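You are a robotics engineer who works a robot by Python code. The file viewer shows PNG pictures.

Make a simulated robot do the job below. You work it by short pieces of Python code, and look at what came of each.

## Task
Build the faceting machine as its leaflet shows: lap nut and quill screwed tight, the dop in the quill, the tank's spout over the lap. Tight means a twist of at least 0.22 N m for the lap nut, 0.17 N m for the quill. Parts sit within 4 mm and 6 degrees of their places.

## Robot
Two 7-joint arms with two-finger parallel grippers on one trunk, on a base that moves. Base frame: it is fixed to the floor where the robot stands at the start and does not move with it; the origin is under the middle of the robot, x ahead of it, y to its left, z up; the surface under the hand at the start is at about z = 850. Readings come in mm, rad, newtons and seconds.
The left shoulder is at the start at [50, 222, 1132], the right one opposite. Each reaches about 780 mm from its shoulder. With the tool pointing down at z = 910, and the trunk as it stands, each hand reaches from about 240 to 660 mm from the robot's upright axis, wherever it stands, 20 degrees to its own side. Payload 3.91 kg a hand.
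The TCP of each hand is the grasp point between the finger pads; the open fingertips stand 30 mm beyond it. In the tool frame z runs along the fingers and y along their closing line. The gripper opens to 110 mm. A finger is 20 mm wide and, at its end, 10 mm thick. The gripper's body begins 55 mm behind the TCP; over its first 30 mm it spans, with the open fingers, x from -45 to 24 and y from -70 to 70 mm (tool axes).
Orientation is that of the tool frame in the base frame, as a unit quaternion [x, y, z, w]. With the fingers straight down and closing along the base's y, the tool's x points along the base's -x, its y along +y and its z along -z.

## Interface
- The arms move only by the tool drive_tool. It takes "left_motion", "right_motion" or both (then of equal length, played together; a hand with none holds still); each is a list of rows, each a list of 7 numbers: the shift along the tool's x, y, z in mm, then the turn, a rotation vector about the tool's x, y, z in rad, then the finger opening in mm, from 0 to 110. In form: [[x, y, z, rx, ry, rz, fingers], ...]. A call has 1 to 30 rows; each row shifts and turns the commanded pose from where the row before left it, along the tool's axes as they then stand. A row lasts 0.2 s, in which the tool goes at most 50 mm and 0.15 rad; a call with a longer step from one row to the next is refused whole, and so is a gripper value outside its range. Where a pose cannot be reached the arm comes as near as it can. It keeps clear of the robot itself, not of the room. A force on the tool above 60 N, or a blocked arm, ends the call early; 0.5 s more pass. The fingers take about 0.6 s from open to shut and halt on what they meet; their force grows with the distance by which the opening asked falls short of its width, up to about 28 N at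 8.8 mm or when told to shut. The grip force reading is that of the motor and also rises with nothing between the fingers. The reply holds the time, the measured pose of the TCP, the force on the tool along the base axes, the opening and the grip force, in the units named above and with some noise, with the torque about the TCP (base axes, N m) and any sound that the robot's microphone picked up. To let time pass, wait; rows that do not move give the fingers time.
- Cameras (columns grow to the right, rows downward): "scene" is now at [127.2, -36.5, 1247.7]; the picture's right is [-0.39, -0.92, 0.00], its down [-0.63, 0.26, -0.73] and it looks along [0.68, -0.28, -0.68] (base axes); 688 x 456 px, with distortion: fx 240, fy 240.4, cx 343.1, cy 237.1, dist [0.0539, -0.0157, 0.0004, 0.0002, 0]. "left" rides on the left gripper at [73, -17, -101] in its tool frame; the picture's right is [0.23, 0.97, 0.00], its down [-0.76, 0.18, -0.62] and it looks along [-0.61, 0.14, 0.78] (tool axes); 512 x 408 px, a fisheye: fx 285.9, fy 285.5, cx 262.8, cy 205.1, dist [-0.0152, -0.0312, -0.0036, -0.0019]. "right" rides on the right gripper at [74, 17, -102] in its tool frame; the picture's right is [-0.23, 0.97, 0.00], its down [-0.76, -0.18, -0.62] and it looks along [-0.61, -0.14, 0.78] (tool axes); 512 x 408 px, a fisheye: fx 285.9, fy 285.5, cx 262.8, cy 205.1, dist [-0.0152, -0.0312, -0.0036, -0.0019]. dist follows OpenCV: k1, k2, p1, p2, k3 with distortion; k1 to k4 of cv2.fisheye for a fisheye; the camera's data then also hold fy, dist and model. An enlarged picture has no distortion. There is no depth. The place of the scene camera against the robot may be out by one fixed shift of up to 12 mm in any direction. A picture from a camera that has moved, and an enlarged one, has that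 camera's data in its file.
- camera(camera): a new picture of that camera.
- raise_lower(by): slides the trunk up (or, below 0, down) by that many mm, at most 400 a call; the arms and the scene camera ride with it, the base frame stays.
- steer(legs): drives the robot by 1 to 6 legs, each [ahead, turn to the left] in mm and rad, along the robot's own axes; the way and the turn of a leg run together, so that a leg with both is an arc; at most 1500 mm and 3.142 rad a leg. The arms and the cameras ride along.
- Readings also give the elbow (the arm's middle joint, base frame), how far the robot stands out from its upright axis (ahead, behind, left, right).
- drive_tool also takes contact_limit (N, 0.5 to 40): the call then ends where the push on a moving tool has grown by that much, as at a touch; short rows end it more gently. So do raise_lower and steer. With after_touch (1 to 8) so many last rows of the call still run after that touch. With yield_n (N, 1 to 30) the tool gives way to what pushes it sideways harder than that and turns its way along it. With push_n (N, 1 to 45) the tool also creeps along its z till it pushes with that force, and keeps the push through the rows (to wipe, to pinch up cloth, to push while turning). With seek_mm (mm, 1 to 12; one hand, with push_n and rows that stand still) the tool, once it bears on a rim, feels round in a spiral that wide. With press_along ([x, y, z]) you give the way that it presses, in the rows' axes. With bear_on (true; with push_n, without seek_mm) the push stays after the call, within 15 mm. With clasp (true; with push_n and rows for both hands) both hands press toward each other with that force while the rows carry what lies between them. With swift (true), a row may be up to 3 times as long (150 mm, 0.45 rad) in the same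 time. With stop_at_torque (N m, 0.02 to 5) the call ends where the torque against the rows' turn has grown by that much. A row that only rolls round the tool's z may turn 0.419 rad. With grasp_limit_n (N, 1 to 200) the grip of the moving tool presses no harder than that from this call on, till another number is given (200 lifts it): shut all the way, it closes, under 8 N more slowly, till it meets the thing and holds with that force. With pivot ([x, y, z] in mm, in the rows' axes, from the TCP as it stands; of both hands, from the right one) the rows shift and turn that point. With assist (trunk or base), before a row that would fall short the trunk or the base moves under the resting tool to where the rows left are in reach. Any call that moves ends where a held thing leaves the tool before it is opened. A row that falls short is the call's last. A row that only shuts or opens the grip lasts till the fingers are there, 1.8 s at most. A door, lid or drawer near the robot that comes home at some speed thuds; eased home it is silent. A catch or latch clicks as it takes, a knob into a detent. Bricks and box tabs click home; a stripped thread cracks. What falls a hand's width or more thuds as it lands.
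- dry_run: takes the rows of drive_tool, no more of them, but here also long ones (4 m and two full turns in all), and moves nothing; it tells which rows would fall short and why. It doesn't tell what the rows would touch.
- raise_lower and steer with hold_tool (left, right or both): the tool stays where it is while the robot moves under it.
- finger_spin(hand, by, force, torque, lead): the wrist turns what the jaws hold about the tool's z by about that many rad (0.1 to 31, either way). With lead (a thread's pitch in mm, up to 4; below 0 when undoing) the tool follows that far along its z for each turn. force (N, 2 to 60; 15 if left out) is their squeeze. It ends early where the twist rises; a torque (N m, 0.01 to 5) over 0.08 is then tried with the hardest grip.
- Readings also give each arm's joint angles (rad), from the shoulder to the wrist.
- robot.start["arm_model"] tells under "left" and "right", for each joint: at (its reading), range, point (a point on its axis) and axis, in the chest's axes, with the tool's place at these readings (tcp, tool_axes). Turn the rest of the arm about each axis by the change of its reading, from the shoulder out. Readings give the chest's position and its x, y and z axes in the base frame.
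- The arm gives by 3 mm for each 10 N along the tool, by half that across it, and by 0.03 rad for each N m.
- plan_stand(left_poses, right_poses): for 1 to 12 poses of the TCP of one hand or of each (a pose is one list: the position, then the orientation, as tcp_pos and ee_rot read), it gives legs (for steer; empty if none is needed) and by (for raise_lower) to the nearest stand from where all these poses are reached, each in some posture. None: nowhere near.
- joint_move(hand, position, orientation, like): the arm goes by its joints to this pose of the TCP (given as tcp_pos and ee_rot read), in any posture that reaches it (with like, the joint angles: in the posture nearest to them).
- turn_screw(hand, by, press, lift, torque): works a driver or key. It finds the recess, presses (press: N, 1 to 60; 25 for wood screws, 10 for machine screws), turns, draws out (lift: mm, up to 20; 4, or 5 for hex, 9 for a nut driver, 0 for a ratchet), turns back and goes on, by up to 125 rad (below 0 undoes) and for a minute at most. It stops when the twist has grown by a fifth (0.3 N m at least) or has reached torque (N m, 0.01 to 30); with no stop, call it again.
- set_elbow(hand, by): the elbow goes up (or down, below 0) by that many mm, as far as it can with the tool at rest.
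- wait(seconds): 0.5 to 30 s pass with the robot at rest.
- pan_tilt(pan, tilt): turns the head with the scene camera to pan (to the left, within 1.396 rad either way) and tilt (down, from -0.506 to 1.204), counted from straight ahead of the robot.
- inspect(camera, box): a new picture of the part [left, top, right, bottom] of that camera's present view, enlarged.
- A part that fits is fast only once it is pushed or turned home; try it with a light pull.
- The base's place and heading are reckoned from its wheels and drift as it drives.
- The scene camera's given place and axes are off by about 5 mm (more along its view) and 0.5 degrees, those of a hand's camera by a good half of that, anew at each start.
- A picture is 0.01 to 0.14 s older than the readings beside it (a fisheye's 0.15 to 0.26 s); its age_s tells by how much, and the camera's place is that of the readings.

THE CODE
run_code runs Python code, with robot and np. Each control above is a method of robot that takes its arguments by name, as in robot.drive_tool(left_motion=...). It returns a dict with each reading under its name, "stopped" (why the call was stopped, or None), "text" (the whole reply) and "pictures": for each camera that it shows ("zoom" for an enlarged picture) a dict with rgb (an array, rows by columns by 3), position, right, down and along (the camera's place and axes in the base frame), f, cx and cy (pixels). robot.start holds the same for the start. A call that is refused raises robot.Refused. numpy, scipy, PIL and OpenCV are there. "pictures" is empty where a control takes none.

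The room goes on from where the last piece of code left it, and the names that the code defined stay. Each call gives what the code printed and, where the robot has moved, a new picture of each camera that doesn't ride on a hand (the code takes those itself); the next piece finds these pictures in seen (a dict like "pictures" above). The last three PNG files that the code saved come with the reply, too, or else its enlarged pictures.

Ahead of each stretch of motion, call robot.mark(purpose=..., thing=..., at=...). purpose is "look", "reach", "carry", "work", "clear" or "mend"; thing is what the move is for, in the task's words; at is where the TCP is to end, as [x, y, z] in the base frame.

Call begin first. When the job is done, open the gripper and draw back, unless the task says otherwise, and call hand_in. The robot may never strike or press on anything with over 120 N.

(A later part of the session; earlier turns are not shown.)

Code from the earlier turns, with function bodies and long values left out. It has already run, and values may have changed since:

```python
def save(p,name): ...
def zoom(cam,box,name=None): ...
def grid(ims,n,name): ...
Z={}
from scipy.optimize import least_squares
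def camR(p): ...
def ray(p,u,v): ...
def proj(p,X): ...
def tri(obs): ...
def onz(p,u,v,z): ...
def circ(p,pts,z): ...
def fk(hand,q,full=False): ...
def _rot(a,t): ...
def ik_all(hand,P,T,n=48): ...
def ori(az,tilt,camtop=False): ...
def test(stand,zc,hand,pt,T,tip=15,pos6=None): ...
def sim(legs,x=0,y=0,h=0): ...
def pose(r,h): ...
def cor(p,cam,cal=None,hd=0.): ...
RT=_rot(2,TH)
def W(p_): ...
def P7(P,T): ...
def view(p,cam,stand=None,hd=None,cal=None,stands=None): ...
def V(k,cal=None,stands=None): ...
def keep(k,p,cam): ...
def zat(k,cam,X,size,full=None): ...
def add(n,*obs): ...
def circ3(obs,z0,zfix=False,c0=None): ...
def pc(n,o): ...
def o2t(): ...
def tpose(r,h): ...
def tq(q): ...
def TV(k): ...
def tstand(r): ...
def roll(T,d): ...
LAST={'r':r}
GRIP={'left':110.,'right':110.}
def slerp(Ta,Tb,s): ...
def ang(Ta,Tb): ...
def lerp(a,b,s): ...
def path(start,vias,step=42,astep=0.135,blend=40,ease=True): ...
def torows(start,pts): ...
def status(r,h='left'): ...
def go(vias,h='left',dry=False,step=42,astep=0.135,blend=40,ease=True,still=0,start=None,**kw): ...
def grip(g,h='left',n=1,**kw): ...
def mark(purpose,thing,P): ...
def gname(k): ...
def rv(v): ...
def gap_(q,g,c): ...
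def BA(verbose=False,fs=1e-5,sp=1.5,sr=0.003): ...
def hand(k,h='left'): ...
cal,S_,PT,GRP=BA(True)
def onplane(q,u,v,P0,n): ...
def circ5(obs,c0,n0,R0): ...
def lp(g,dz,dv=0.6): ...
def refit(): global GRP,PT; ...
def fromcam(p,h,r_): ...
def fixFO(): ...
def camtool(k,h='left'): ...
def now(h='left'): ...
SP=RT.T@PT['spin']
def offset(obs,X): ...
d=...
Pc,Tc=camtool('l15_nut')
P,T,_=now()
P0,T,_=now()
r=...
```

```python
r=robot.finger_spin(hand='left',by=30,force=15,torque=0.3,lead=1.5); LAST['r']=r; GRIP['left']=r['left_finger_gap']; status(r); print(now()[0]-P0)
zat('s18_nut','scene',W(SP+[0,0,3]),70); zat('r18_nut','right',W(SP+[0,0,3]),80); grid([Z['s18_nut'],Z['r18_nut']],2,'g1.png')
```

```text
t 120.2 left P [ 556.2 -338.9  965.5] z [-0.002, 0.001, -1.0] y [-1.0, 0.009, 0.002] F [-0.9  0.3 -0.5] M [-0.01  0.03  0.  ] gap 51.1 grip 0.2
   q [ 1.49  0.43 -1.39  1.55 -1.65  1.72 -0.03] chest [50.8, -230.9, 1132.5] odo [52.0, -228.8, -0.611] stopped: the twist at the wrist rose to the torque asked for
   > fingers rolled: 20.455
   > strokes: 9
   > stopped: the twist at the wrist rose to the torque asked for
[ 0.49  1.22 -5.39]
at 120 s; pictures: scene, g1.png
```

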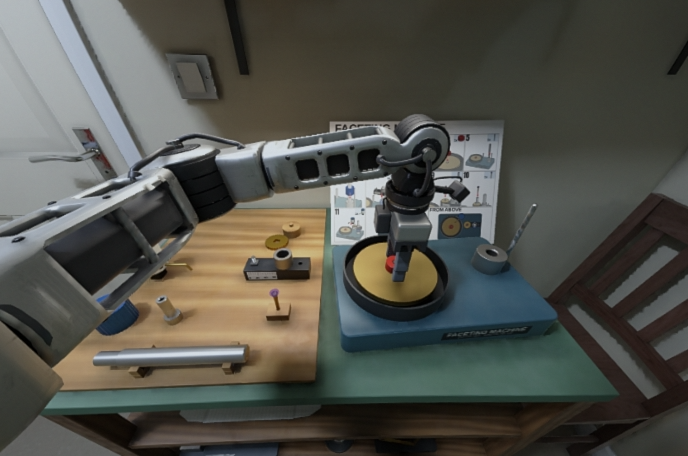

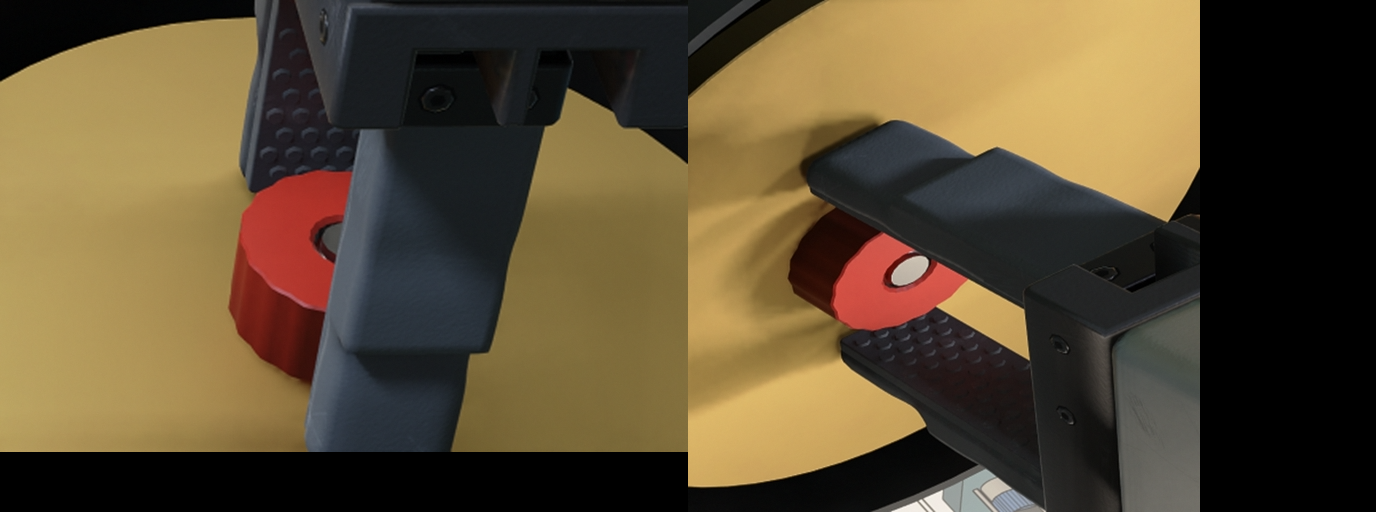

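```python
P,T,_=now(); zat('s18_mast','scene',W((432,12,883)),235)
mark('clear','lap nut',P+[0,0,100])
r=robot.raise_lower(by=100); LAST['r']=r; status(r)
zat('s19_mast','scene',W((432,12,883)),235); grid([Z['s18_mast'],Z['s19_mast']],2,'g1.png')
print(tri([(TV('l_mast'),580-512,195),(TV('s1_mast'),1279-688,222),(TV('r_mast'),541-512,247)]),tri([(TV('l_mast'),987-512,367),(TV('s1_mast'),724-688,255),(TV('r_mast'),875-512,226)]))
pr=hand('r19_full','right'); save(pr,'g2.png')
```

```text
t 122.0 left P [ 556.9 -339.2 1064.4] z [0.001, 0.004, -1.0] y [-1.0, 0.009, -0.001] F [ 0.8 -0.1 -0.4] M [ 0.   -0.02  0.01] gap 51.1 grip 0.0
   q [ 1.49  0.43 -1.39  1.55 -1.65  1.72 -0.03] chest [51.1, -231.1, 1232.0] odo [52.1, -228.9, -0.611] stopped: None
(array([433.51, -95.9 , 879.03]), array([2.16, 2.08, 0.4 ])) (array([431.33, 118.89, 881.82]), array([2.07, 1.94, 0.17]))
at 122 s; pictures: scene, g1.png, g2.png
```

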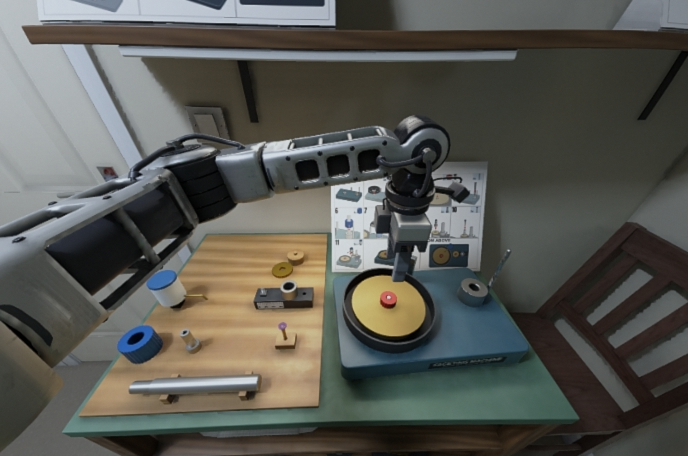

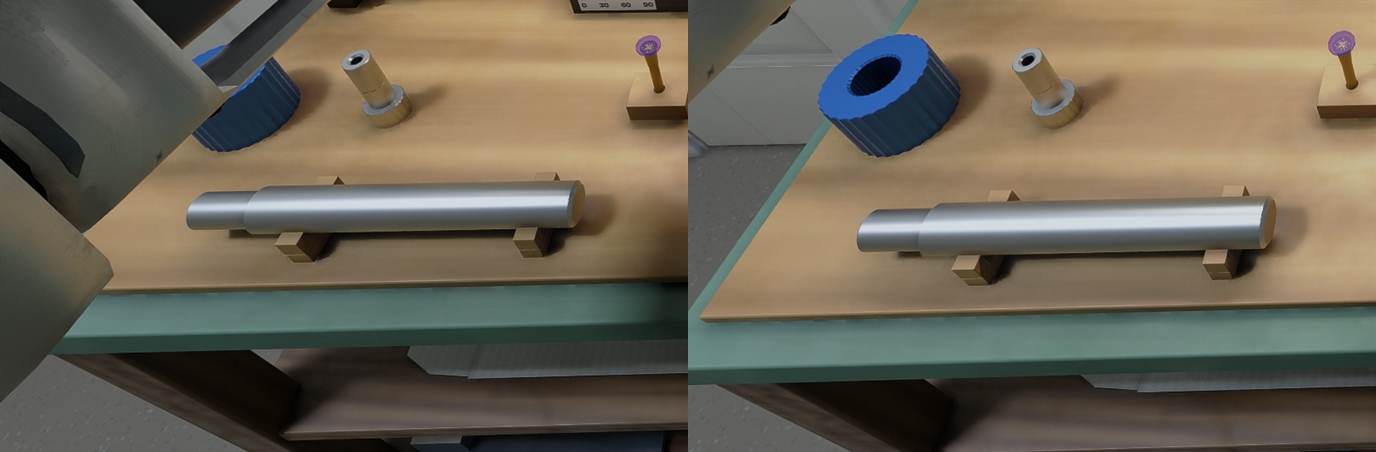

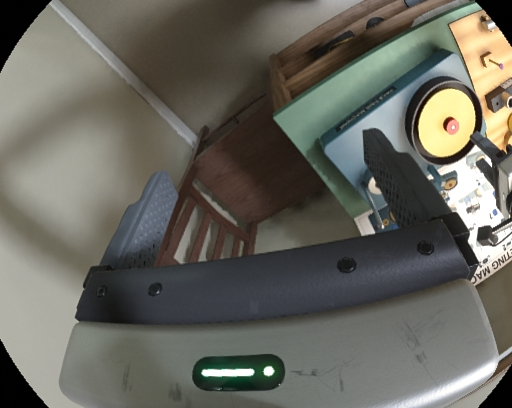

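```python
S19=keep('s19_full',seen['scene'],'scene')
for uv in ((343,30),(343,47),(343,57)):
    o_,d_=ray(TV('s19_full'),*uv); print(o_+d_*(720-o_[0])/d_[0])
for uv in ((400,135),(435,97),(470,200),(500,240),(500,122)): print(uv,onz(TV('l7_full'),*uv,1348))
def axisfit(obs,A0,B0,R0):
    """obs: {pic:[(u,v)...]} silhouette points of a cylinder"""
    rs=[ray(TV(k),u,v) for k in obs for u,v in obs[k]]; A0=np.array(A0,float);B0=np.array(B0,float); a=(B0-A0)/np.linalg.norm(B0-A0); N_=np.linalg.svd(a[None])[2][1:]
    def res(x):
        A=A0+x[:2]@N_;B=B0+x[2:4]@N_; out=[]
        for o,d in rs: n=np.cross(d,B-A); out.append(abs((o-A)@n)/np.linalg.norm(n)-x[4])
        return out
    s=least_squares(res,[0,0,0,0,R0]); return A0+s.x[:2]@N_,B0+s.x[2:4]@N_,2*s.x[4],np.std(s.fun)
print(axisfit({'s19_mast':[(945-688,203),(1260-688,196.5),(935-688,255),(1250-688,249)],'s18_mast':[(275,186),(570,181),(265,233.5),(560,228)],'s1_mast':[(830-688,214.5),(1260-688,189.5),(830-688,282),(1260-688,257.5)],'r_mast':[(600-512,225),(800-512,212),(600-512,262),(800-512,250)]},(433,-96,881),(431,119,881),12.5))
print(tri([(TV('s19_mast'),1268-688,223),(TV('s18_mast'),578,205),(TV('r_mast'),541-512,247)]))
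SK=RT.T@PT['sock']; RD=RT.T@PT['rod']; SP=RT.T@PT['spin']; AZ=np.degrees(np.arctan2(*(RD-SP)[[1,0]])); print(AZ,np.degrees(np.arctan2(*(SK-SP)[[1,0]])),np.linalg.norm((RD-SK)[:2]))
```

```text
[ 720.   -247.21 1370.19]
[ 720.   -247.31 1350.88]
[ 720.   -247.37 1338.88]
(400, 135) [  728.13 -1188.12  1348.  ]
(435, 97) [ 939.35 -927.47 1348.  ]
(470, 200) [ 721.34 -443.32 1348.  ]
(500, 240) [ 713.54 -278.99 1348.  ]
(500, 122) [ 917.79 -449.33 1348.  ]
(array([433.54, -96.  , 877.48]), array([433.65, 119.02, 878.46]), np.float64(24.47967326946345), np.float64(0.29718378433465803))
(array([430.75, -95.79, 883.03]), array([1.24, 0.61, 1.43]))
-81.25010389559436 -81.17085395014989 36.27329362178898
at 122 s; pictures: none, as the robot has not moved
```

```python
P,T,_=now(); Tm=ori(90,30); Gm=np.array([433,3,879.5])-17*Tm[:,2]
Tm2=ori(-78,60,True); up=np.array([0,0,1.])
Pm2=SK+up*(116+12)-17*Tm2[:,2]
v_=[(Gm+[0,0,120],Tm,44,70),(Gm+[0,0,38],Tm,44)]
o=go(v_+[(Gm,None,None,0.1),(Gm+[0,0,110],),((520,-230,1130),slerp(Tm,Tm2,.6)),(Pm2+[0,0,45],Tm2),(Pm2-up*47,)],dry=True); assert 'fall short' not in o['text']
mark('reach','mast',Gm)
r=go(v_); R_,t_=o2t(); print('elbow',R_@np.array(r['left_elbow'])+t_)
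pl=hand('l20_full'); zat('l20_mast','left',W((433,3,880)),150,pl); grid([pl,Z['l20_mast']],2,'g1.png')
```

```text
32 rows: every row is in reach
t 125.1 left P [434.4  -5.2 932. ] z [0.007, 0.498, -0.867] y [-1.0, 0.006, -0.005] F [-0.1 -0.5  0.5] M [-0.01 -0.02  0.01] gap 45.1 grip 0.0
   q [ 1.4   1.23 -2.01  2.4  -2.01  1.74  0.13] chest [51.0, -231.0, 1231.6] odo [52.0, -228.8, -0.611] stopped: None
   > left joints allow a turn about the tool's z of: [3.142, -2.793]
elbow [ 453.99  169.54 1201.9 ]
at 125 s; pictures: scene, g1.png
```

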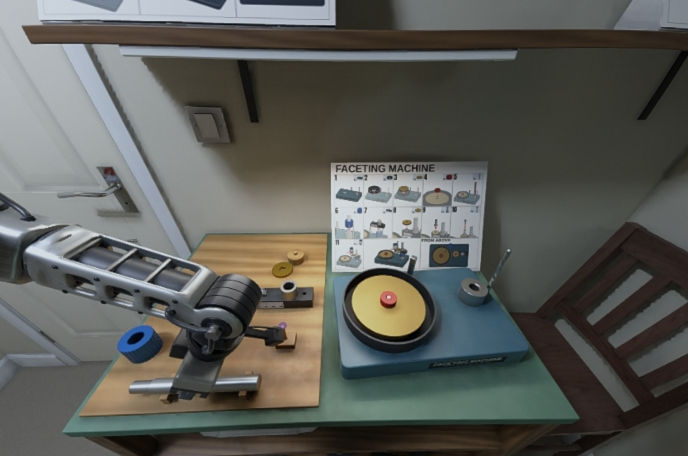

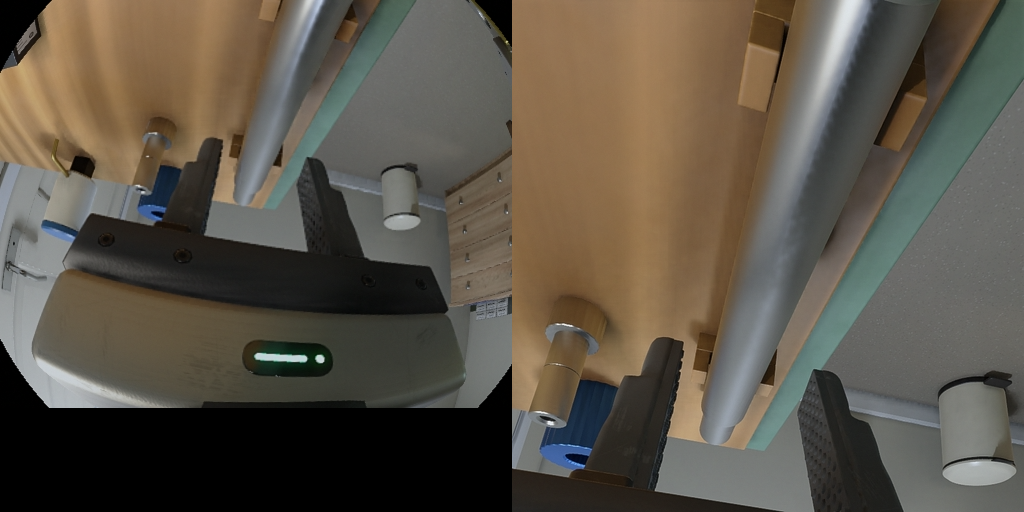

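```python
A_,B_,D_,e=axisfit({'s19_mast':[(945-688,203),(1260-688,196.5),(935-688,255),(1250-688,249)],'s1_mast':[(830-688,214.5),(1260-688,189.5),(830-688,282),(1260-688,257.5)],'r_mast':[(600-512,225),(800-512,212),(600-512,262),(800-512,250)],'l20_mast':[(792-512,20),(704-512,390),(928-512,20),(752-512,400)]},(433,-96,881),(431,119,881),12.5); print(A_,B_,D_,e)
P,T,_=now(); Pc,Tc=camtool('l20_mast'); print(P,Pc)
M_=(A_+B_)/2; M_[1]=3; assert abs(M_[0]-433)<3 and abs(M_[2]-879.5)<3
Gm=M_-17*Tm[:,2]+[P[0]-Pc[0],0,0]
r=go([(Gm,Tm)],step=16); r=grip(0)
```

```text
[433.48 -96.   877.56] [433.77 119.03 878.13] 24.496680282107405 0.30003560605149954
[434.34  -4.19 931.5 ] [434.27  -3.16 931.  ]
t 126.3 left P [431.7  -6.1 894. ] z [-0.006, 0.5, -0.866] y [-1.0, -0.003, 0.005] F [-0.4  0.6 -0.5] M [-0.    0.01 -0.04] gap 45.1 grip 0.1
   q [ 1.3   1.17 -2.04  2.31 -2.08  1.66  0.16] chest [51.0, -231.0, 1231.7] odo [52.0, -228.8, -0.611] stopped: None
   > left joints allow a turn about the tool's z of: [3.142, -2.967]
t 126.9 left P [431.9  -6.1 894.1] z [-0.007, 0.498, -0.867] y [-1.0, -0.003, 0.006] F [0.8 1.2 0. ] M [ 0.02 -0.01 -0.04] gap 24.7 grip 28.1
   q [ 1.3   1.17 -2.04  2.31 -2.09  1.66  0.16] chest [51.1, -230.9, 1231.7] odo [52.1, -228.8, -0.611] stopped: None
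   > left joints allow a turn about the tool's z of: [3.142, -2.967]
at 127 s; pictures: scene
```

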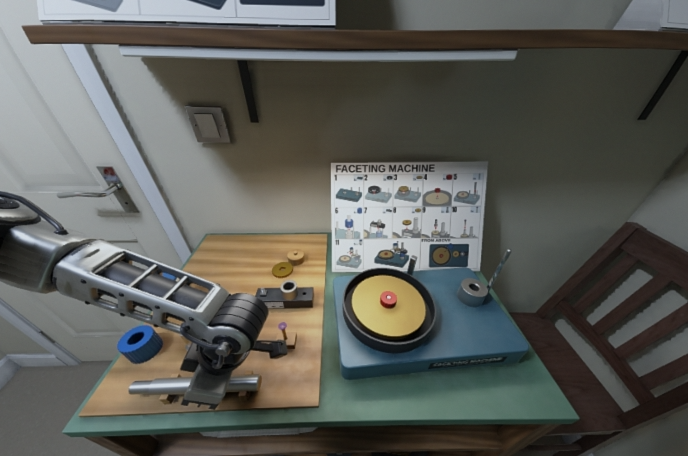

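```python
P,T,_=now(); mark('carry','mast',Pm2-up*47)
v_=[(P+[0,0,30],None,None,8),(P+[12,-25,115],None,None,40),((530,-260,1120),slerp(Tm,Tm2,.6),None,100),(Pm2+[0,0,35],Tm2,None,18),(Pm2,Tm2)]
o=go(v_,dry=True); assert 'fall short' not in o['text']
r=go(v_,step=34,astep=0.11)
pl=hand('l21_full'); zat('l21_mast','left',W(SK+[0,0,25]),80,pl); zat('s21_mast','scene',W(SK+[0,0,105]),190); zat('s21_tip','scene',W(SK+[0,0,20]),70)
grid([pl,Z['l21_mast']],2,'g1.png'); grid([Z['s21_mast'],Z['s21_tip']],2,'g2.png')
```

```text
19 rows: every row is in reach
t 132.1 left P [ 583.7 -520.3 1076.2] z [0.178, -0.844, -0.506] y [-0.979, -0.204, -0.003] F [ 0.1  0.1 -6.8] M [0.1  0.04 0.01] gap 24.0 grip 27.9
   q [ 1.36  0.37 -1.46  1.49 -2.07  0.58  0.34] chest [50.5, -230.5, 1227.4] odo [52.0, -228.8, -0.611] stopped: None
   > left joints allow a turn about the tool's z of: [4.712, -3.491]
at 132 s; pictures: scene, g1.png, g2.png
```

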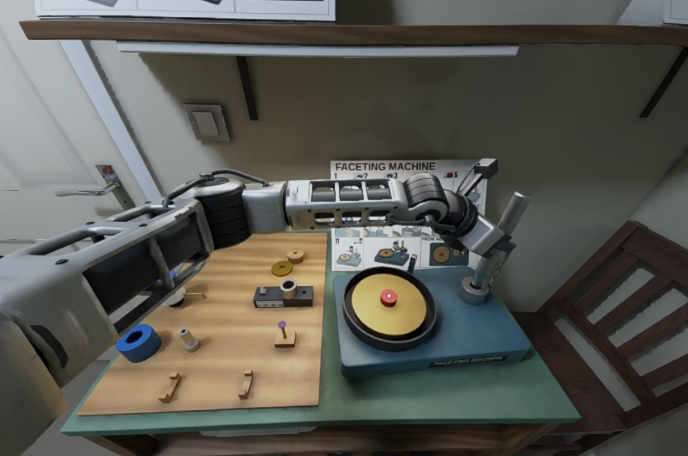

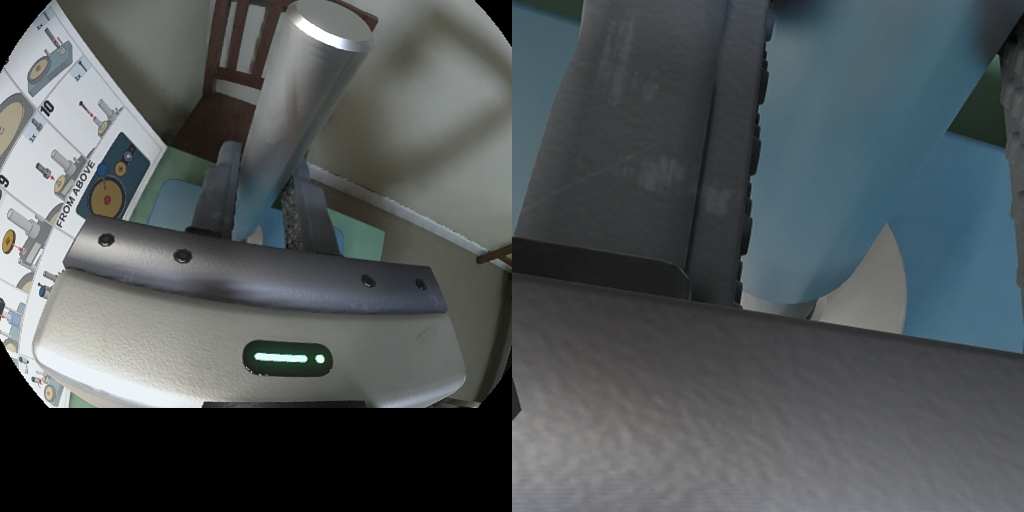

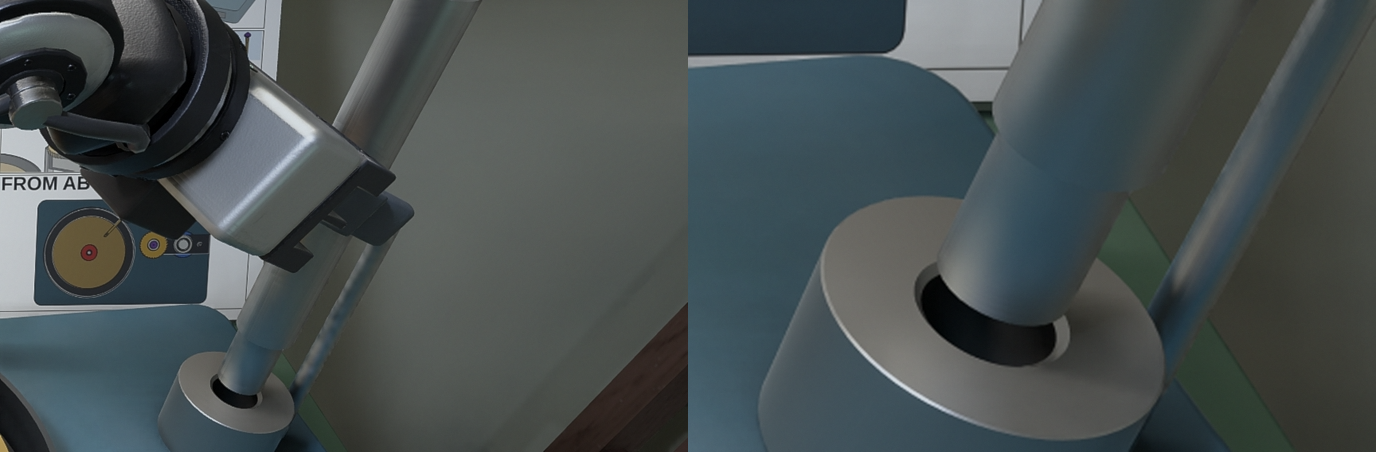

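```python
zat('l21_up','left',W(SK+[0,0,165]),100,pl); zat('r21_mast','right',W(SK+[0,0,30]),110); grid([Z['l21_up'],Z['r21_mast']],2,'g1.png')
def edges(k,p0,p1,n=9,w=7):
    """strongest edge across the segment p0-p1, at n places"""
    from scipy.ndimage import map_coordinates,gaussian_filter
    im=gaussian_filter(np.asarray(Z[k]['rgb'],float),(1,1,0)); p0=np.array(p0,float);p1=np.array(p1,float); t=(p1-p0)/np.linalg.norm(p1-p0); nn=np.array([-t[1],t[0]]); out=[]
    s=np.arange(-w,w+.01,.25)
    for a in np.linspace(0,1,n):
        c=p0+(p1-p0)*a; g=0
        for b in (-4,-2,0,2,4):
            q=c+b*t+s[:,None]*nn; g=g+np.array([map_coordinates(im[...,ch],[q[:,1],q[:,0]],order=1,mode='nearest') for ch in range(3)])
        j=np.linalg.norm(np.gradient(g,axis=1),axis=0).argmax(); out.append(tuple(c+s[j]*nn))
    return out
def circT(obs,z,R=None):
    P=np.array([onz(TV(k),u,v,z)[:2] for k in obs for u,v in obs[k]]); c=P.mean(0)
    A=np.c_[2*P,np.ones(len(P))]; s0=np.linalg.lstsq(A,(P**2).sum(1),rcond=None)[0]
    s=least_squares(lambda x:np.linalg.norm(P-x[:2],axis=1)-(R or x[2]),[s0[0],s0[1],np.sqrt(s0[2]+s0[0]**2+s0[1]**2)]); return np.r_[s.x[:2],z],2*s.x[2],np.std(s.fun)
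print(circT({'s21_tip':[(914-688,285),(1070-688,335),(1020-688,366),(960-688,349),(932-688,263)]},SK[2]),SK)
print(circT({'s21_tip':[(820-688,265),(1166-688,368),(1065-688,440),(925-688,196),(920-688,396)]},SK[2]-.5))
print(circT({'l21_mast':[(888-512,224),(902-512,260),(907-512,298),(904-512,333)]},SK[2]-.5,26.5))
```

```text
(array([ 587.59, -532.28,  942.17]), np.float64(23.392520481177858), np.float64(0.06916072437262419)) [ 586.86 -531.86  942.17]
(array([ 587.63, -532.44,  941.67]), np.float64(51.82386918407945), np.float64(0.1808442428231831))
(array([ 586.99, -531.74,  941.67]), np.float64(59.493681186344666), np.float64(0.09790769910060289))
at 132 s; pictures: g1.png
```

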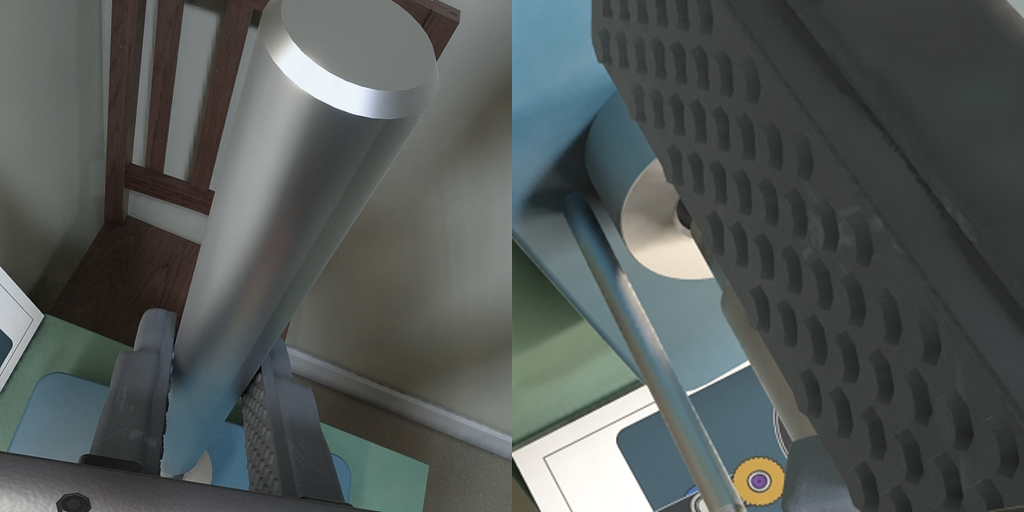

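```python
obs={'l21_up':edges('l21_up',(254,45),(185,300),5)+edges('l21_up',(428,108),(300,320),5),'s21_mast':edges('s21_mast',(388,10),(342,108),4)+edges('s21_mast',(472,12),(398,155),4)+edges('s21_mast',(262,272),(240,320),2),'s21_tip':edges('s21_tip',(1038-688,10),(998-688,95),3),'l21_mast':edges('l21_mast',(992-512,66),(860-512,268),4)}
A_,B_,D_,e=axisfit(obs,SK+[0,0,10],SK+[0,0,225],12.3); print(A_,B_,D_,e,np.degrees((B_-A_)/215))
print(offset([('s21_tip',((938+1072)/2-688,(258+305)/2),(992-688,310))],SK))
```

```text
[ 587.58 -531.65  952.17] [ 587.13 -534.26 1167.17] 25.36540113532258 0.47532818216029293 [-0.12 -0.69 57.3 ]
dirs [[0.65, 0.76]] lat [-0.15] move [-0.1  -0.11] res [0.]
[-0.1  -0.11  0.  ]
at 132 s; pictures: none, as the robot has not moved
```

```python
P,T,_=now(); Rc=rv([-0.0105,0.0015,0]); P2=A_+Rc@(P-A_)+[-0.3,-0.1,0]; T2=Rc@T
r=go([(P2-up*6,T2,None,2),(P2-up*50,T2)],step=4.5,contact_limit=9); print(now()[0]-P)
zat('s22_tip','scene',W(SK+[0,0,10]),70); save(Z['s22_tip'],'g1.png')
```

```text
t 135.4 left P [ 585.1 -520.  1035.4] z [0.178, -0.851, -0.493] y [-0.978, -0.207, 0.004] F [-0.7 -0.3 -2.3] M [0.11 0.05 0.  ] gap 24.0 grip 28.2
   q [ 1.27  0.36 -1.46  1.45 -2.14  0.5   0.34] chest [50.2, -230.2, 1227.3] odo [52.0, -228.8, -0.611] stopped: stopped in row 14 (left hand): the force on the tool changed by as much as was asked; the commanded pose now lies on the row's line, as far along as the tool got
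   > left joints allow a turn about the tool's z of: [4.538, -3.665]
   > stopped in row 14 (left hand): the force on the tool changed by as much as was asked; the commanded pose now lies on the row's line, as far along as the tool got
[  0.83   0.79 -41.52]
at 135 s; pictures: scene, g1.png
```

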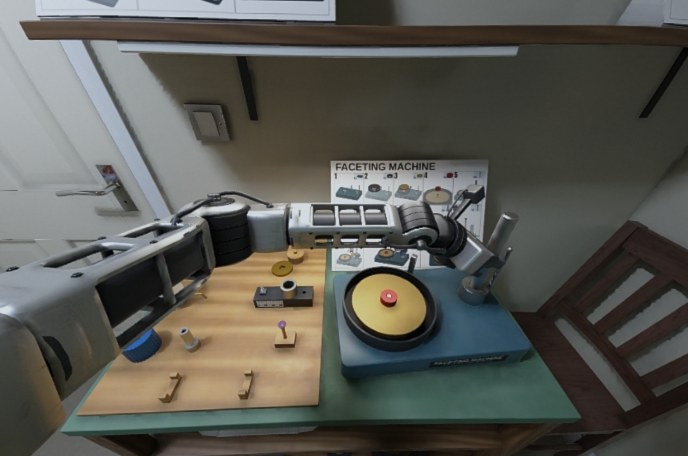

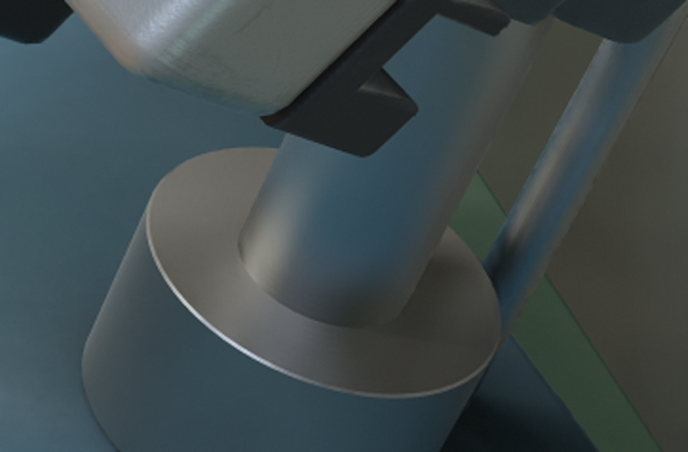

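```python
P,T,_=now(); C=RT.T@PT['collar']; Tc_=ori(-66,60,True); Gc=np.array([C[0],C[1],885])-15*Tc_[:,2]
v_=[(P-50*T[:,2],None,48,20),((520,-100,1060),None,60,150),(Gc+[-10,22,110],Tc_,74,40),(Gc+[-5,12,42],Tc_,74)]
o=go(v_+[(Gc,)],dry=True); assert 'fall short' not in o['text']
mark('clear','mast',P-50*T[:,2]); grip(42)
mark('reach','collar',Gc)
r=go(v_); print('elbow',R_@np.array(r['left_elbow'])+t_)
pl=hand('l23_full'); zat('l23_col','left',W(C),90,pl); zat('s23_col','scene',W(C+[0,0,10]),110); zat('s23_mast','scene',W(SK+[0,0,95]),160)
grid([pl,Z['l23_col']],2,'g1.png'); grid([Z['s23_col'],Z['s23_mast']],2,'g2.png'); print(proj(TV('l23_col'),C),proj(TV('s23_col'),C))
```

```text
22 rows: every row is in reach
t 136.5 left P [ 585.1 -520.3 1035.9] z [0.177, -0.852, -0.493] y [-0.979, -0.205, 0.002] F [ 0.4 -0.3 -0.1] M [ 0.01 -0.02  0.  ] gap 42.2 grip 0.0
   q [ 1.27  0.36 -1.46  1.45 -2.14  0.5   0.34] chest [50.1, -230.1, 1227.4] odo [52.1, -228.8, -0.611] stopped: None
   > left joints allow a turn about the tool's z of: [4.538, -3.665]
t 141.1 left P [499.  180.7 931.5] z [0.356, -0.791, -0.498] y [-0.913, -0.408, -0.005] F [-0.5 -0.4 -1. ] M [-0.01 -0.01  0.01] gap 74.1 grip 0.1
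   q [ 1.73  2.18 -2.29  1.48 -0.4   1.13 -2.03] chest [50.1, -230.1, 1227.5] odo [52.1, -228.8, -0.611] stopped: None
   > left joints allow a turn about the tool's z of: [1.396, -5.76]
elbow [ 200.74  260.58 1190.1 ]
[[259.15 269.15]] [[385.64 244.37]]
at 141 s; pictures: scene, g1.png, g2.png
```

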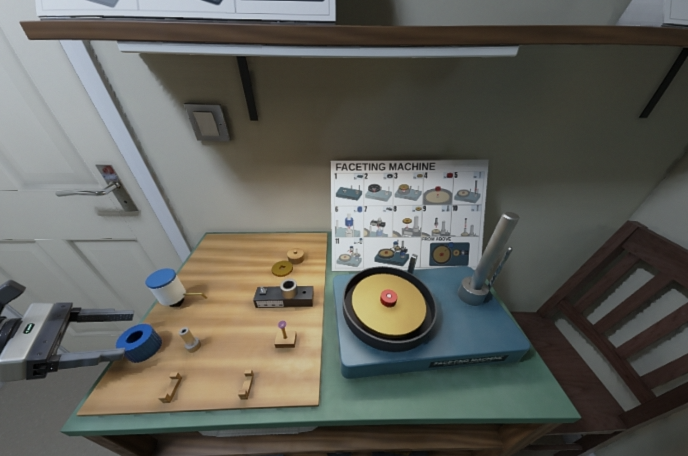

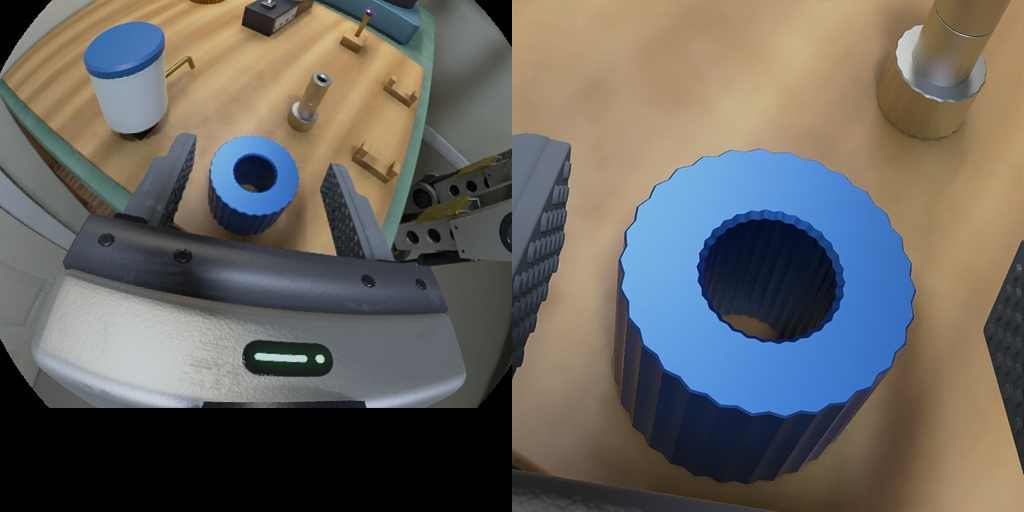

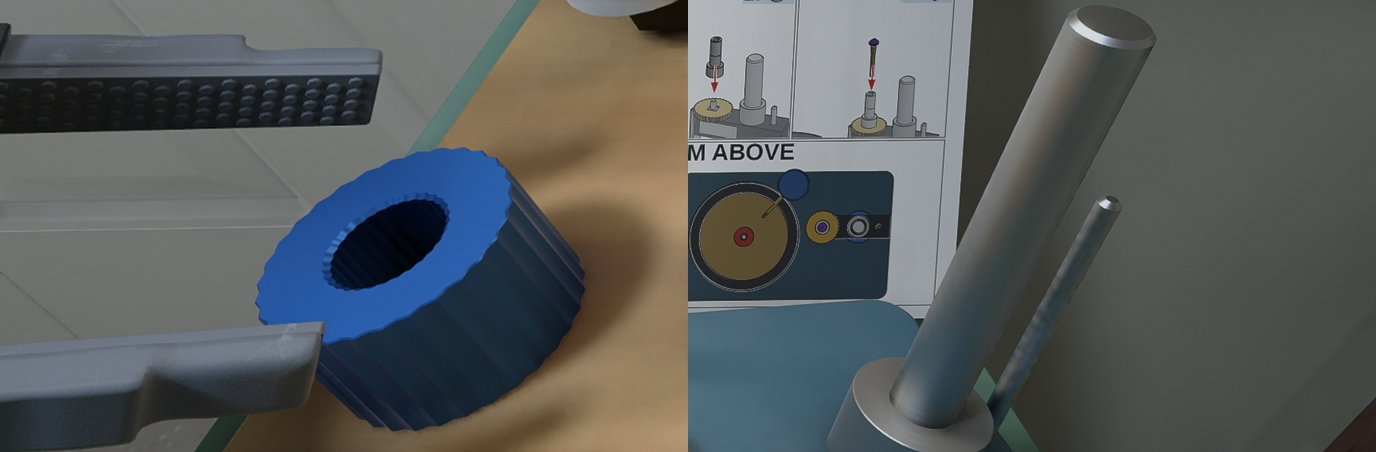

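```python
zat('l23_tank','left',W((620,135,900)),130,pl); zat('l23_quill','left',W((511,60,890)),80,pl)
o_,d_=ray(TV('s23_mast'),1113-688,23); k_=((SK-o_)[:2]@d_[:2])/(d_[:2]@d_[:2]); MTOP=o_+k_*d_; print('mast top',MTOP)
assert abs(MTOP[2]-1124)<12
P,T,_=now(); Pc,_=camtool('l23_col'); c_=onz(TV('l23_col'),258.5,276,C[2]); Gc=P+np.r_[(c_-Pc)[:2],885-P[2]]-15*Tc_[:,2]; print(c_,Gc)
r=go([(Gc,Tc_)],step=18); r=grip(0); assert 50<r['left_finger_gap']<58
P,T,_=now(); Tc2=ori(-73,60,True); hz=P[2]-858
Hc=np.r_[SK[:2]-15*Tc2[:2,2],max(MTOP[2],1124)+hz+9]
v_=[(P+[0,0,120],None,None,60),((560,-330,Hc[2]+25),Tc2,None,150),(Hc+[0,0,25],Tc2,None,12),(Hc,Tc2)]
o=go(v_+[(Hc-up*192,)],dry=True); assert 'fall short' not in o['text']
mark('carry','collar',Hc-up*191)
r=go(v_,step=40)
pl=hand('l24_full'); zat('l24_col','left',W(MTOP+[0,0,30]),90,pl); zat('s24_col','scene',W(MTOP+[0,0,15]),100)
grid([pl,Z['l24_col']],2,'g1.png'); save(Z['s24_col'],'g2.png')
```

```text
mast top [ 586.84 -531.89 1121.78]
[509.25 155.98 903.15] [504.96 168.13 892.5 ]
t 142.3 left P [504.8 168.  894. ] z [0.35, -0.791, -0.503] y [-0.914, -0.406, 0.003] F [-0.5  0.4 -0.3] M [ 0.   -0.01 -0.02] gap 74.1 grip 0.1
   q [ 1.87  2.13 -2.48  1.42 -0.38  1.07 -2.09] chest [50.1, -230.0, 1227.5] odo [52.0, -228.8, -0.611] stopped: None
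   > left joints allow a turn about the tool's z of: [1.222, -5.76]
t 143.3 left P [504.8 168.1 894.2] z [0.353, -0.79, -0.501] y [-0.912, -0.41, 0.004] F [ 0.9 -0.1  0.3] M [-0.03  0.05  0.04] gap 55.4 grip 28.1
   q [ 1.87  2.13 -2.48  1.42 -0.38  1.07 -2.09] chest [50.1, -230.0, 1227.5] odo [52.1, -228.8, -0.611] stopped: None
   > left joints allow a turn about the tool's z of: [1.222, -5.76]
27 rows: every row is in reach
t 148.6 left P [ 580.4 -521.9 1167.8] z [0.255, -0.827, -0.501] y [-0.957, -0.291, -0.007] F [ 0.1  0.4 -0.6] M [0.01 0.   0.05] gap 55.4 grip 28.4
   q [ 1.26  0.26 -1.03  1.55 -2.22  0.99  0.32] chest [51.1, -230.0, 1225.9] odo [52.0, -228.8, -0.611] stopped: None
   > left joints allow a turn about the tool's z of: [5.061, -3.316]
at 149 s; pictures: scene, g1.png, g2.png
```

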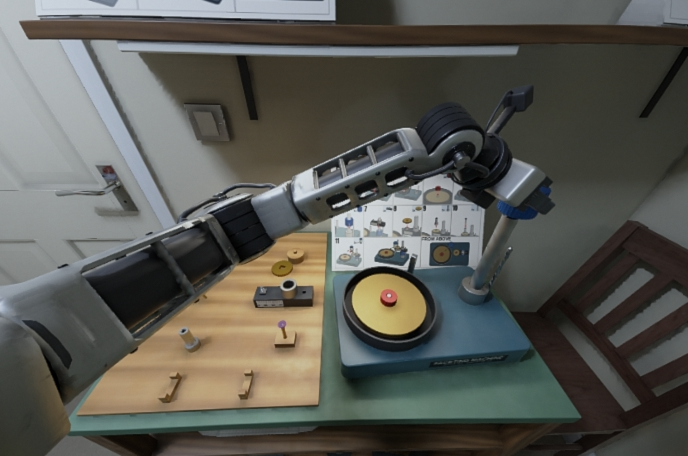

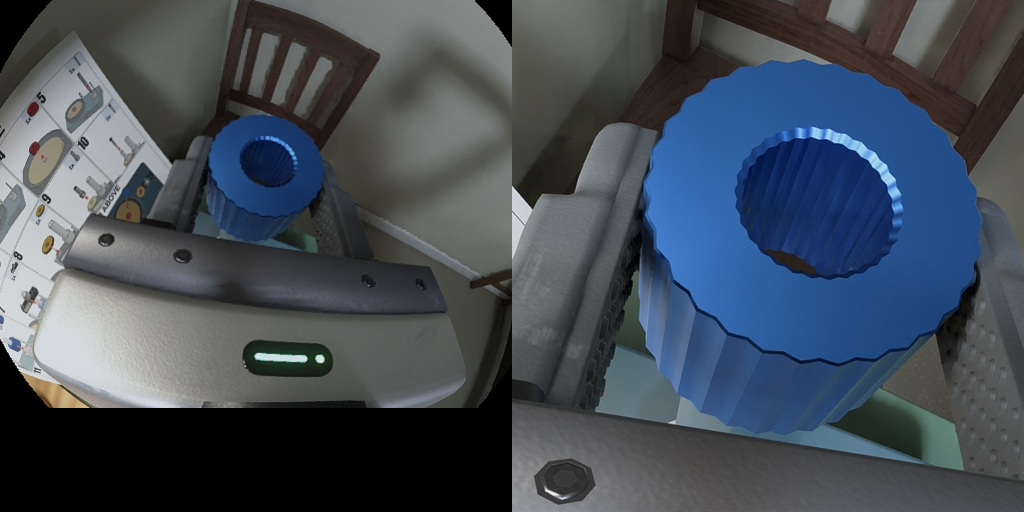

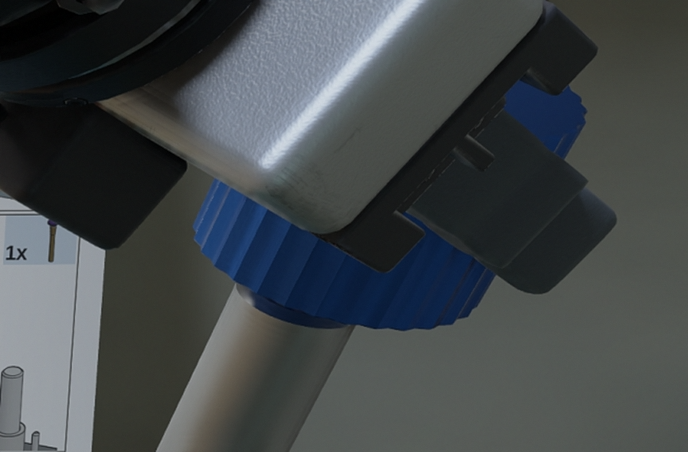

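```python
P,T,_=now(); Pc,Tc=camtool('l24_col'); print(P,Pc,'elbow',R_@np.array(r['left_elbow'])+t_)
print(circT({'l24_col':[(736-512,197),(907-512,210),(815-512,127),(830-512,279)]},Pc[2]+9.5))
def bearing(k,pts,X):
    q=TV(k); b=[]
    for u,v in pts: o,d=ray(q,u,v); b.append(np.arctan2(d[1],d[0]))
    D=(X-o)[:2]; return (np.array(b)-np.arctan2(D[1],D[0]))*np.linalg.norm(D), np.array([-D[1],D[0]])/np.linalg.norm(D)
print('scene collar',bearing('s24_col',[(194,222),(214,182),(586,120),(490,288)],SK),'mast',bearing('s24_col',[(232,295),(160,445),(352,330),(295,445)],SK))
print('hand collar',bearing('l24_col',[(641-512,225),(639-512,305),(965-512,305),(865-512,408)],SK),'mast',bearing('l24_col',[(681-512,400),(676-512,423)],SK))
```

```text
[ 580.12 -521.73 1166.72] [ 579.87 -521.61 1165.65] elbow [ 513.7   -99.97 1147.1 ]
(array([ 583.34, -534.76, 1175.15]), np.float64(27.91736568932816), np.float64(0.10815256338838937))
scene collar (array([ 25.11,  24.7 , -31.18, -31.16]), array([0.65, 0.76])) mast (array([ 11.91,  12.14, -12.41, -13.03]), array([0.65, 0.76]))
hand collar (array([ 24.68,  24.68, -31.21, -31.45]), array([1. , 0.1])) mast (array([11.61, 11.69]), array([1. , 0.1]))
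at 149 s; pictures: none, as the robot has not moved
```

```python
Q=P+[2.45,1.6,0]
r=go([(Q-up*5,Tc2,None,2),(Q-up*28,Tc2)],step=4.5,contact_limit=5)
if not r['stopped'] and np.linalg.norm(r['left_wrist_force'])<5:
    P1,T1,_=now()
    r=go([(P1-up*148,T1)],step=16)
    P1,T1,_=now()
    if np.linalg.norm(r['left_wrist_force'])<10: r=go([(P1-up*20,T1)],step=3,contact_limit=4)
print(now()[0],'elbow',R_@np.array(r['left_elbow'])+t_)
pl=hand('l25_full'); grid([pl,zat('s25_col','scene',W(SK+[0,0,20]),100)],2,'g1.png')
```

```text
t 150.6 left P [ 583.3 -519.9 1139. ] z [0.25, -0.827, -0.504] y [-0.957, -0.29, 0.002] F [ 0.2  0.5 -2.3] M [ 0.02 -0.03 -0.01] gap 55.4 grip 28.2
   q [ 1.22  0.27 -1.05  1.54 -2.24  0.95  0.31] chest [51.2, -229.9, 1225.9] odo [52.1, -228.8, -0.611] stopped: None
   > left joints allow a turn about the tool's z of: [5.061, -3.316]
t 153.4 left P [ 583.1 -520.2  990.2] z [0.25, -0.828, -0.502] y [-0.957, -0.29, 0.0] F [-0.6  0.1 -2.7] M [0.01 0.   0.  ] gap 55.4 grip 28.1
   q [ 0.96  0.27 -1.16  1.42 -2.41  0.65  0.26] chest [50.5, -231.4, 1229.2] odo [52.0, -228.8, -0.611] stopped: None
   > left joints allow a turn about the tool's z of: [4.538, -3.142]
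t 155.1 left P [ 583.8 -520.7  981.5] z [0.25, -0.827, -0.504] y [-0.957, -0.29, 0.002] F [ 0.9  1.5 -2.8] M [0.02 0.   0.03] gap 55.4 grip 27.7
   q [ 0.94  0.27 -1.16  1.41 -2.42  0.63  0.26] chest [50.7, -231.5, 1229.2] odo [52.0, -228.8, -0.611] stopped: stopped in row 6 (left hand): the force on the tool changed by as much as was asked; the commanded pose now lies on the row's line, as far along as the tool got
   > left joints allow a turn about the tool's z of: [4.538, -2.967]
   > stopped in row 6 (left hand): the force on the tool changed by as much as was asked; the commanded pose now lies on the row's line, as far along as the tool got
[ 583.64 -520.36  981.09] elbow [ 478.07  -82.49 1062.5 ]
at 155 s; pictures: scene, g1.png
```

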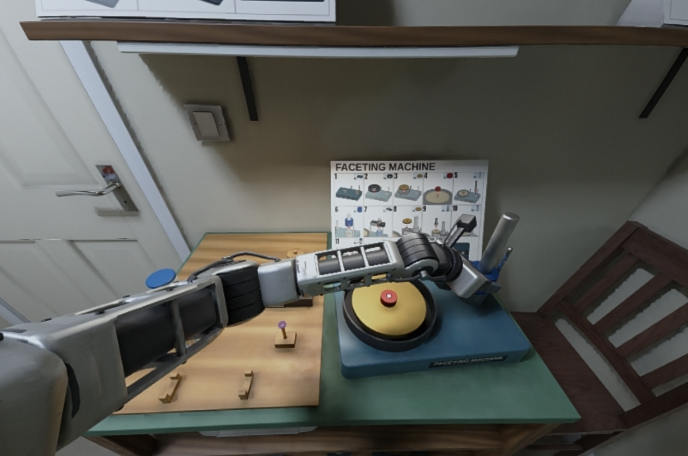

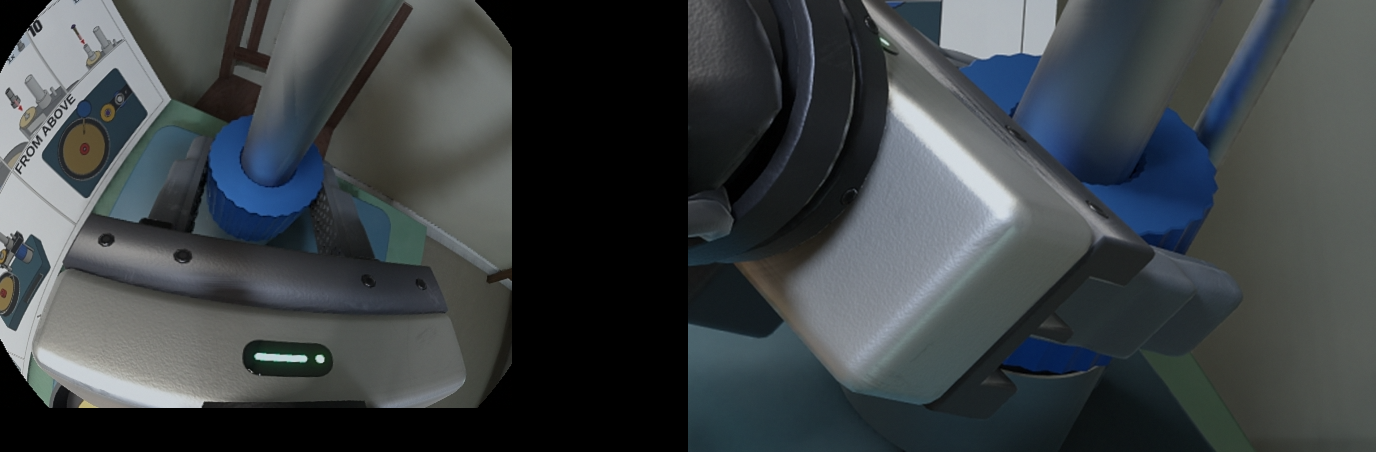

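```python
P,T,_=now(); Th=ori(-90.06,52,True); Gh=np.array([620.5,-112,875])-22*Th[:,2]
v_=[(P-50*T[:,2]+[0,0,10],None,None,25),((590,-300,1050),None,64,120),(Gh+[0,0,95],Th,56,35),(Gh+[0,3,40],Th,56)]
o=go(v_+[(Gh,)],dry=True); assert 'fall short' not in o['text']
mark('clear','collar',P-50*T[:,2]); grip(70)
mark('reach','head',Gh)
r=go(v_); print('elbow',R_@np.array(r['left_elbow'])+t_)
pl=hand('l26_full'); zat('l26_head','left',W((620,-115,890)),140,pl); zat('s26_mast','scene',W(SK+[0,0,95]),160)
grid([pl,Z['l26_head']],2,'g1.png'); save(Z['s26_mast'],'g2.png')
for n in ('bush','stud','hc1','hc2','hc3','hc4'): print(n,proj(V('l26_head'),PT[n]))
```

```text
15 rows: every row is in reach
t 155.8 left P [ 582.4 -520.1  981. ] z [0.252, -0.827, -0.502] y [-0.956, -0.292, 0.002] F [-0.2 -0.4  0.7] M [0.02 0.   0.01] gap 70.2 grip 0.0
   q [ 0.94  0.27 -1.16  1.41 -2.42  0.63  0.26] chest [50.3, -231.4, 1229.2] odo [52.0, -228.8, -0.611] stopped: None
   > left joints allow a turn about the tool's z of: [4.538, -2.967]
t 159.0 left P [621.2 -91.5 929.1] z [0.001, -0.789, -0.614] y [-1.0, 0.001, -0.002] F [-0.7 -0.8 -0.3] M [-0.    0.02  0.02] gap 55.3 grip 0.0
   q [ 0.49  1.35 -0.92  1.6  -0.77  0.81 -1.52] chest [50.4, -231.4, 1229.1] odo [52.1, -228.8, -0.611] stopped: None
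   > left joints allow a turn about the tool's z of: [1.571, -4.712]
elbow [ 400.58  207.42 1164.5 ]
bush [[278.92 222.67]]
stud [[238.33 463.53]]
hc1 [[340.74 122.04]]
hc2 [[225.15  93.72]]
hc3 [[286.64 547.77]]
hc4 [[144.12 529.33]]
at 159 s; pictures: scene, g1.png, g2.png
```

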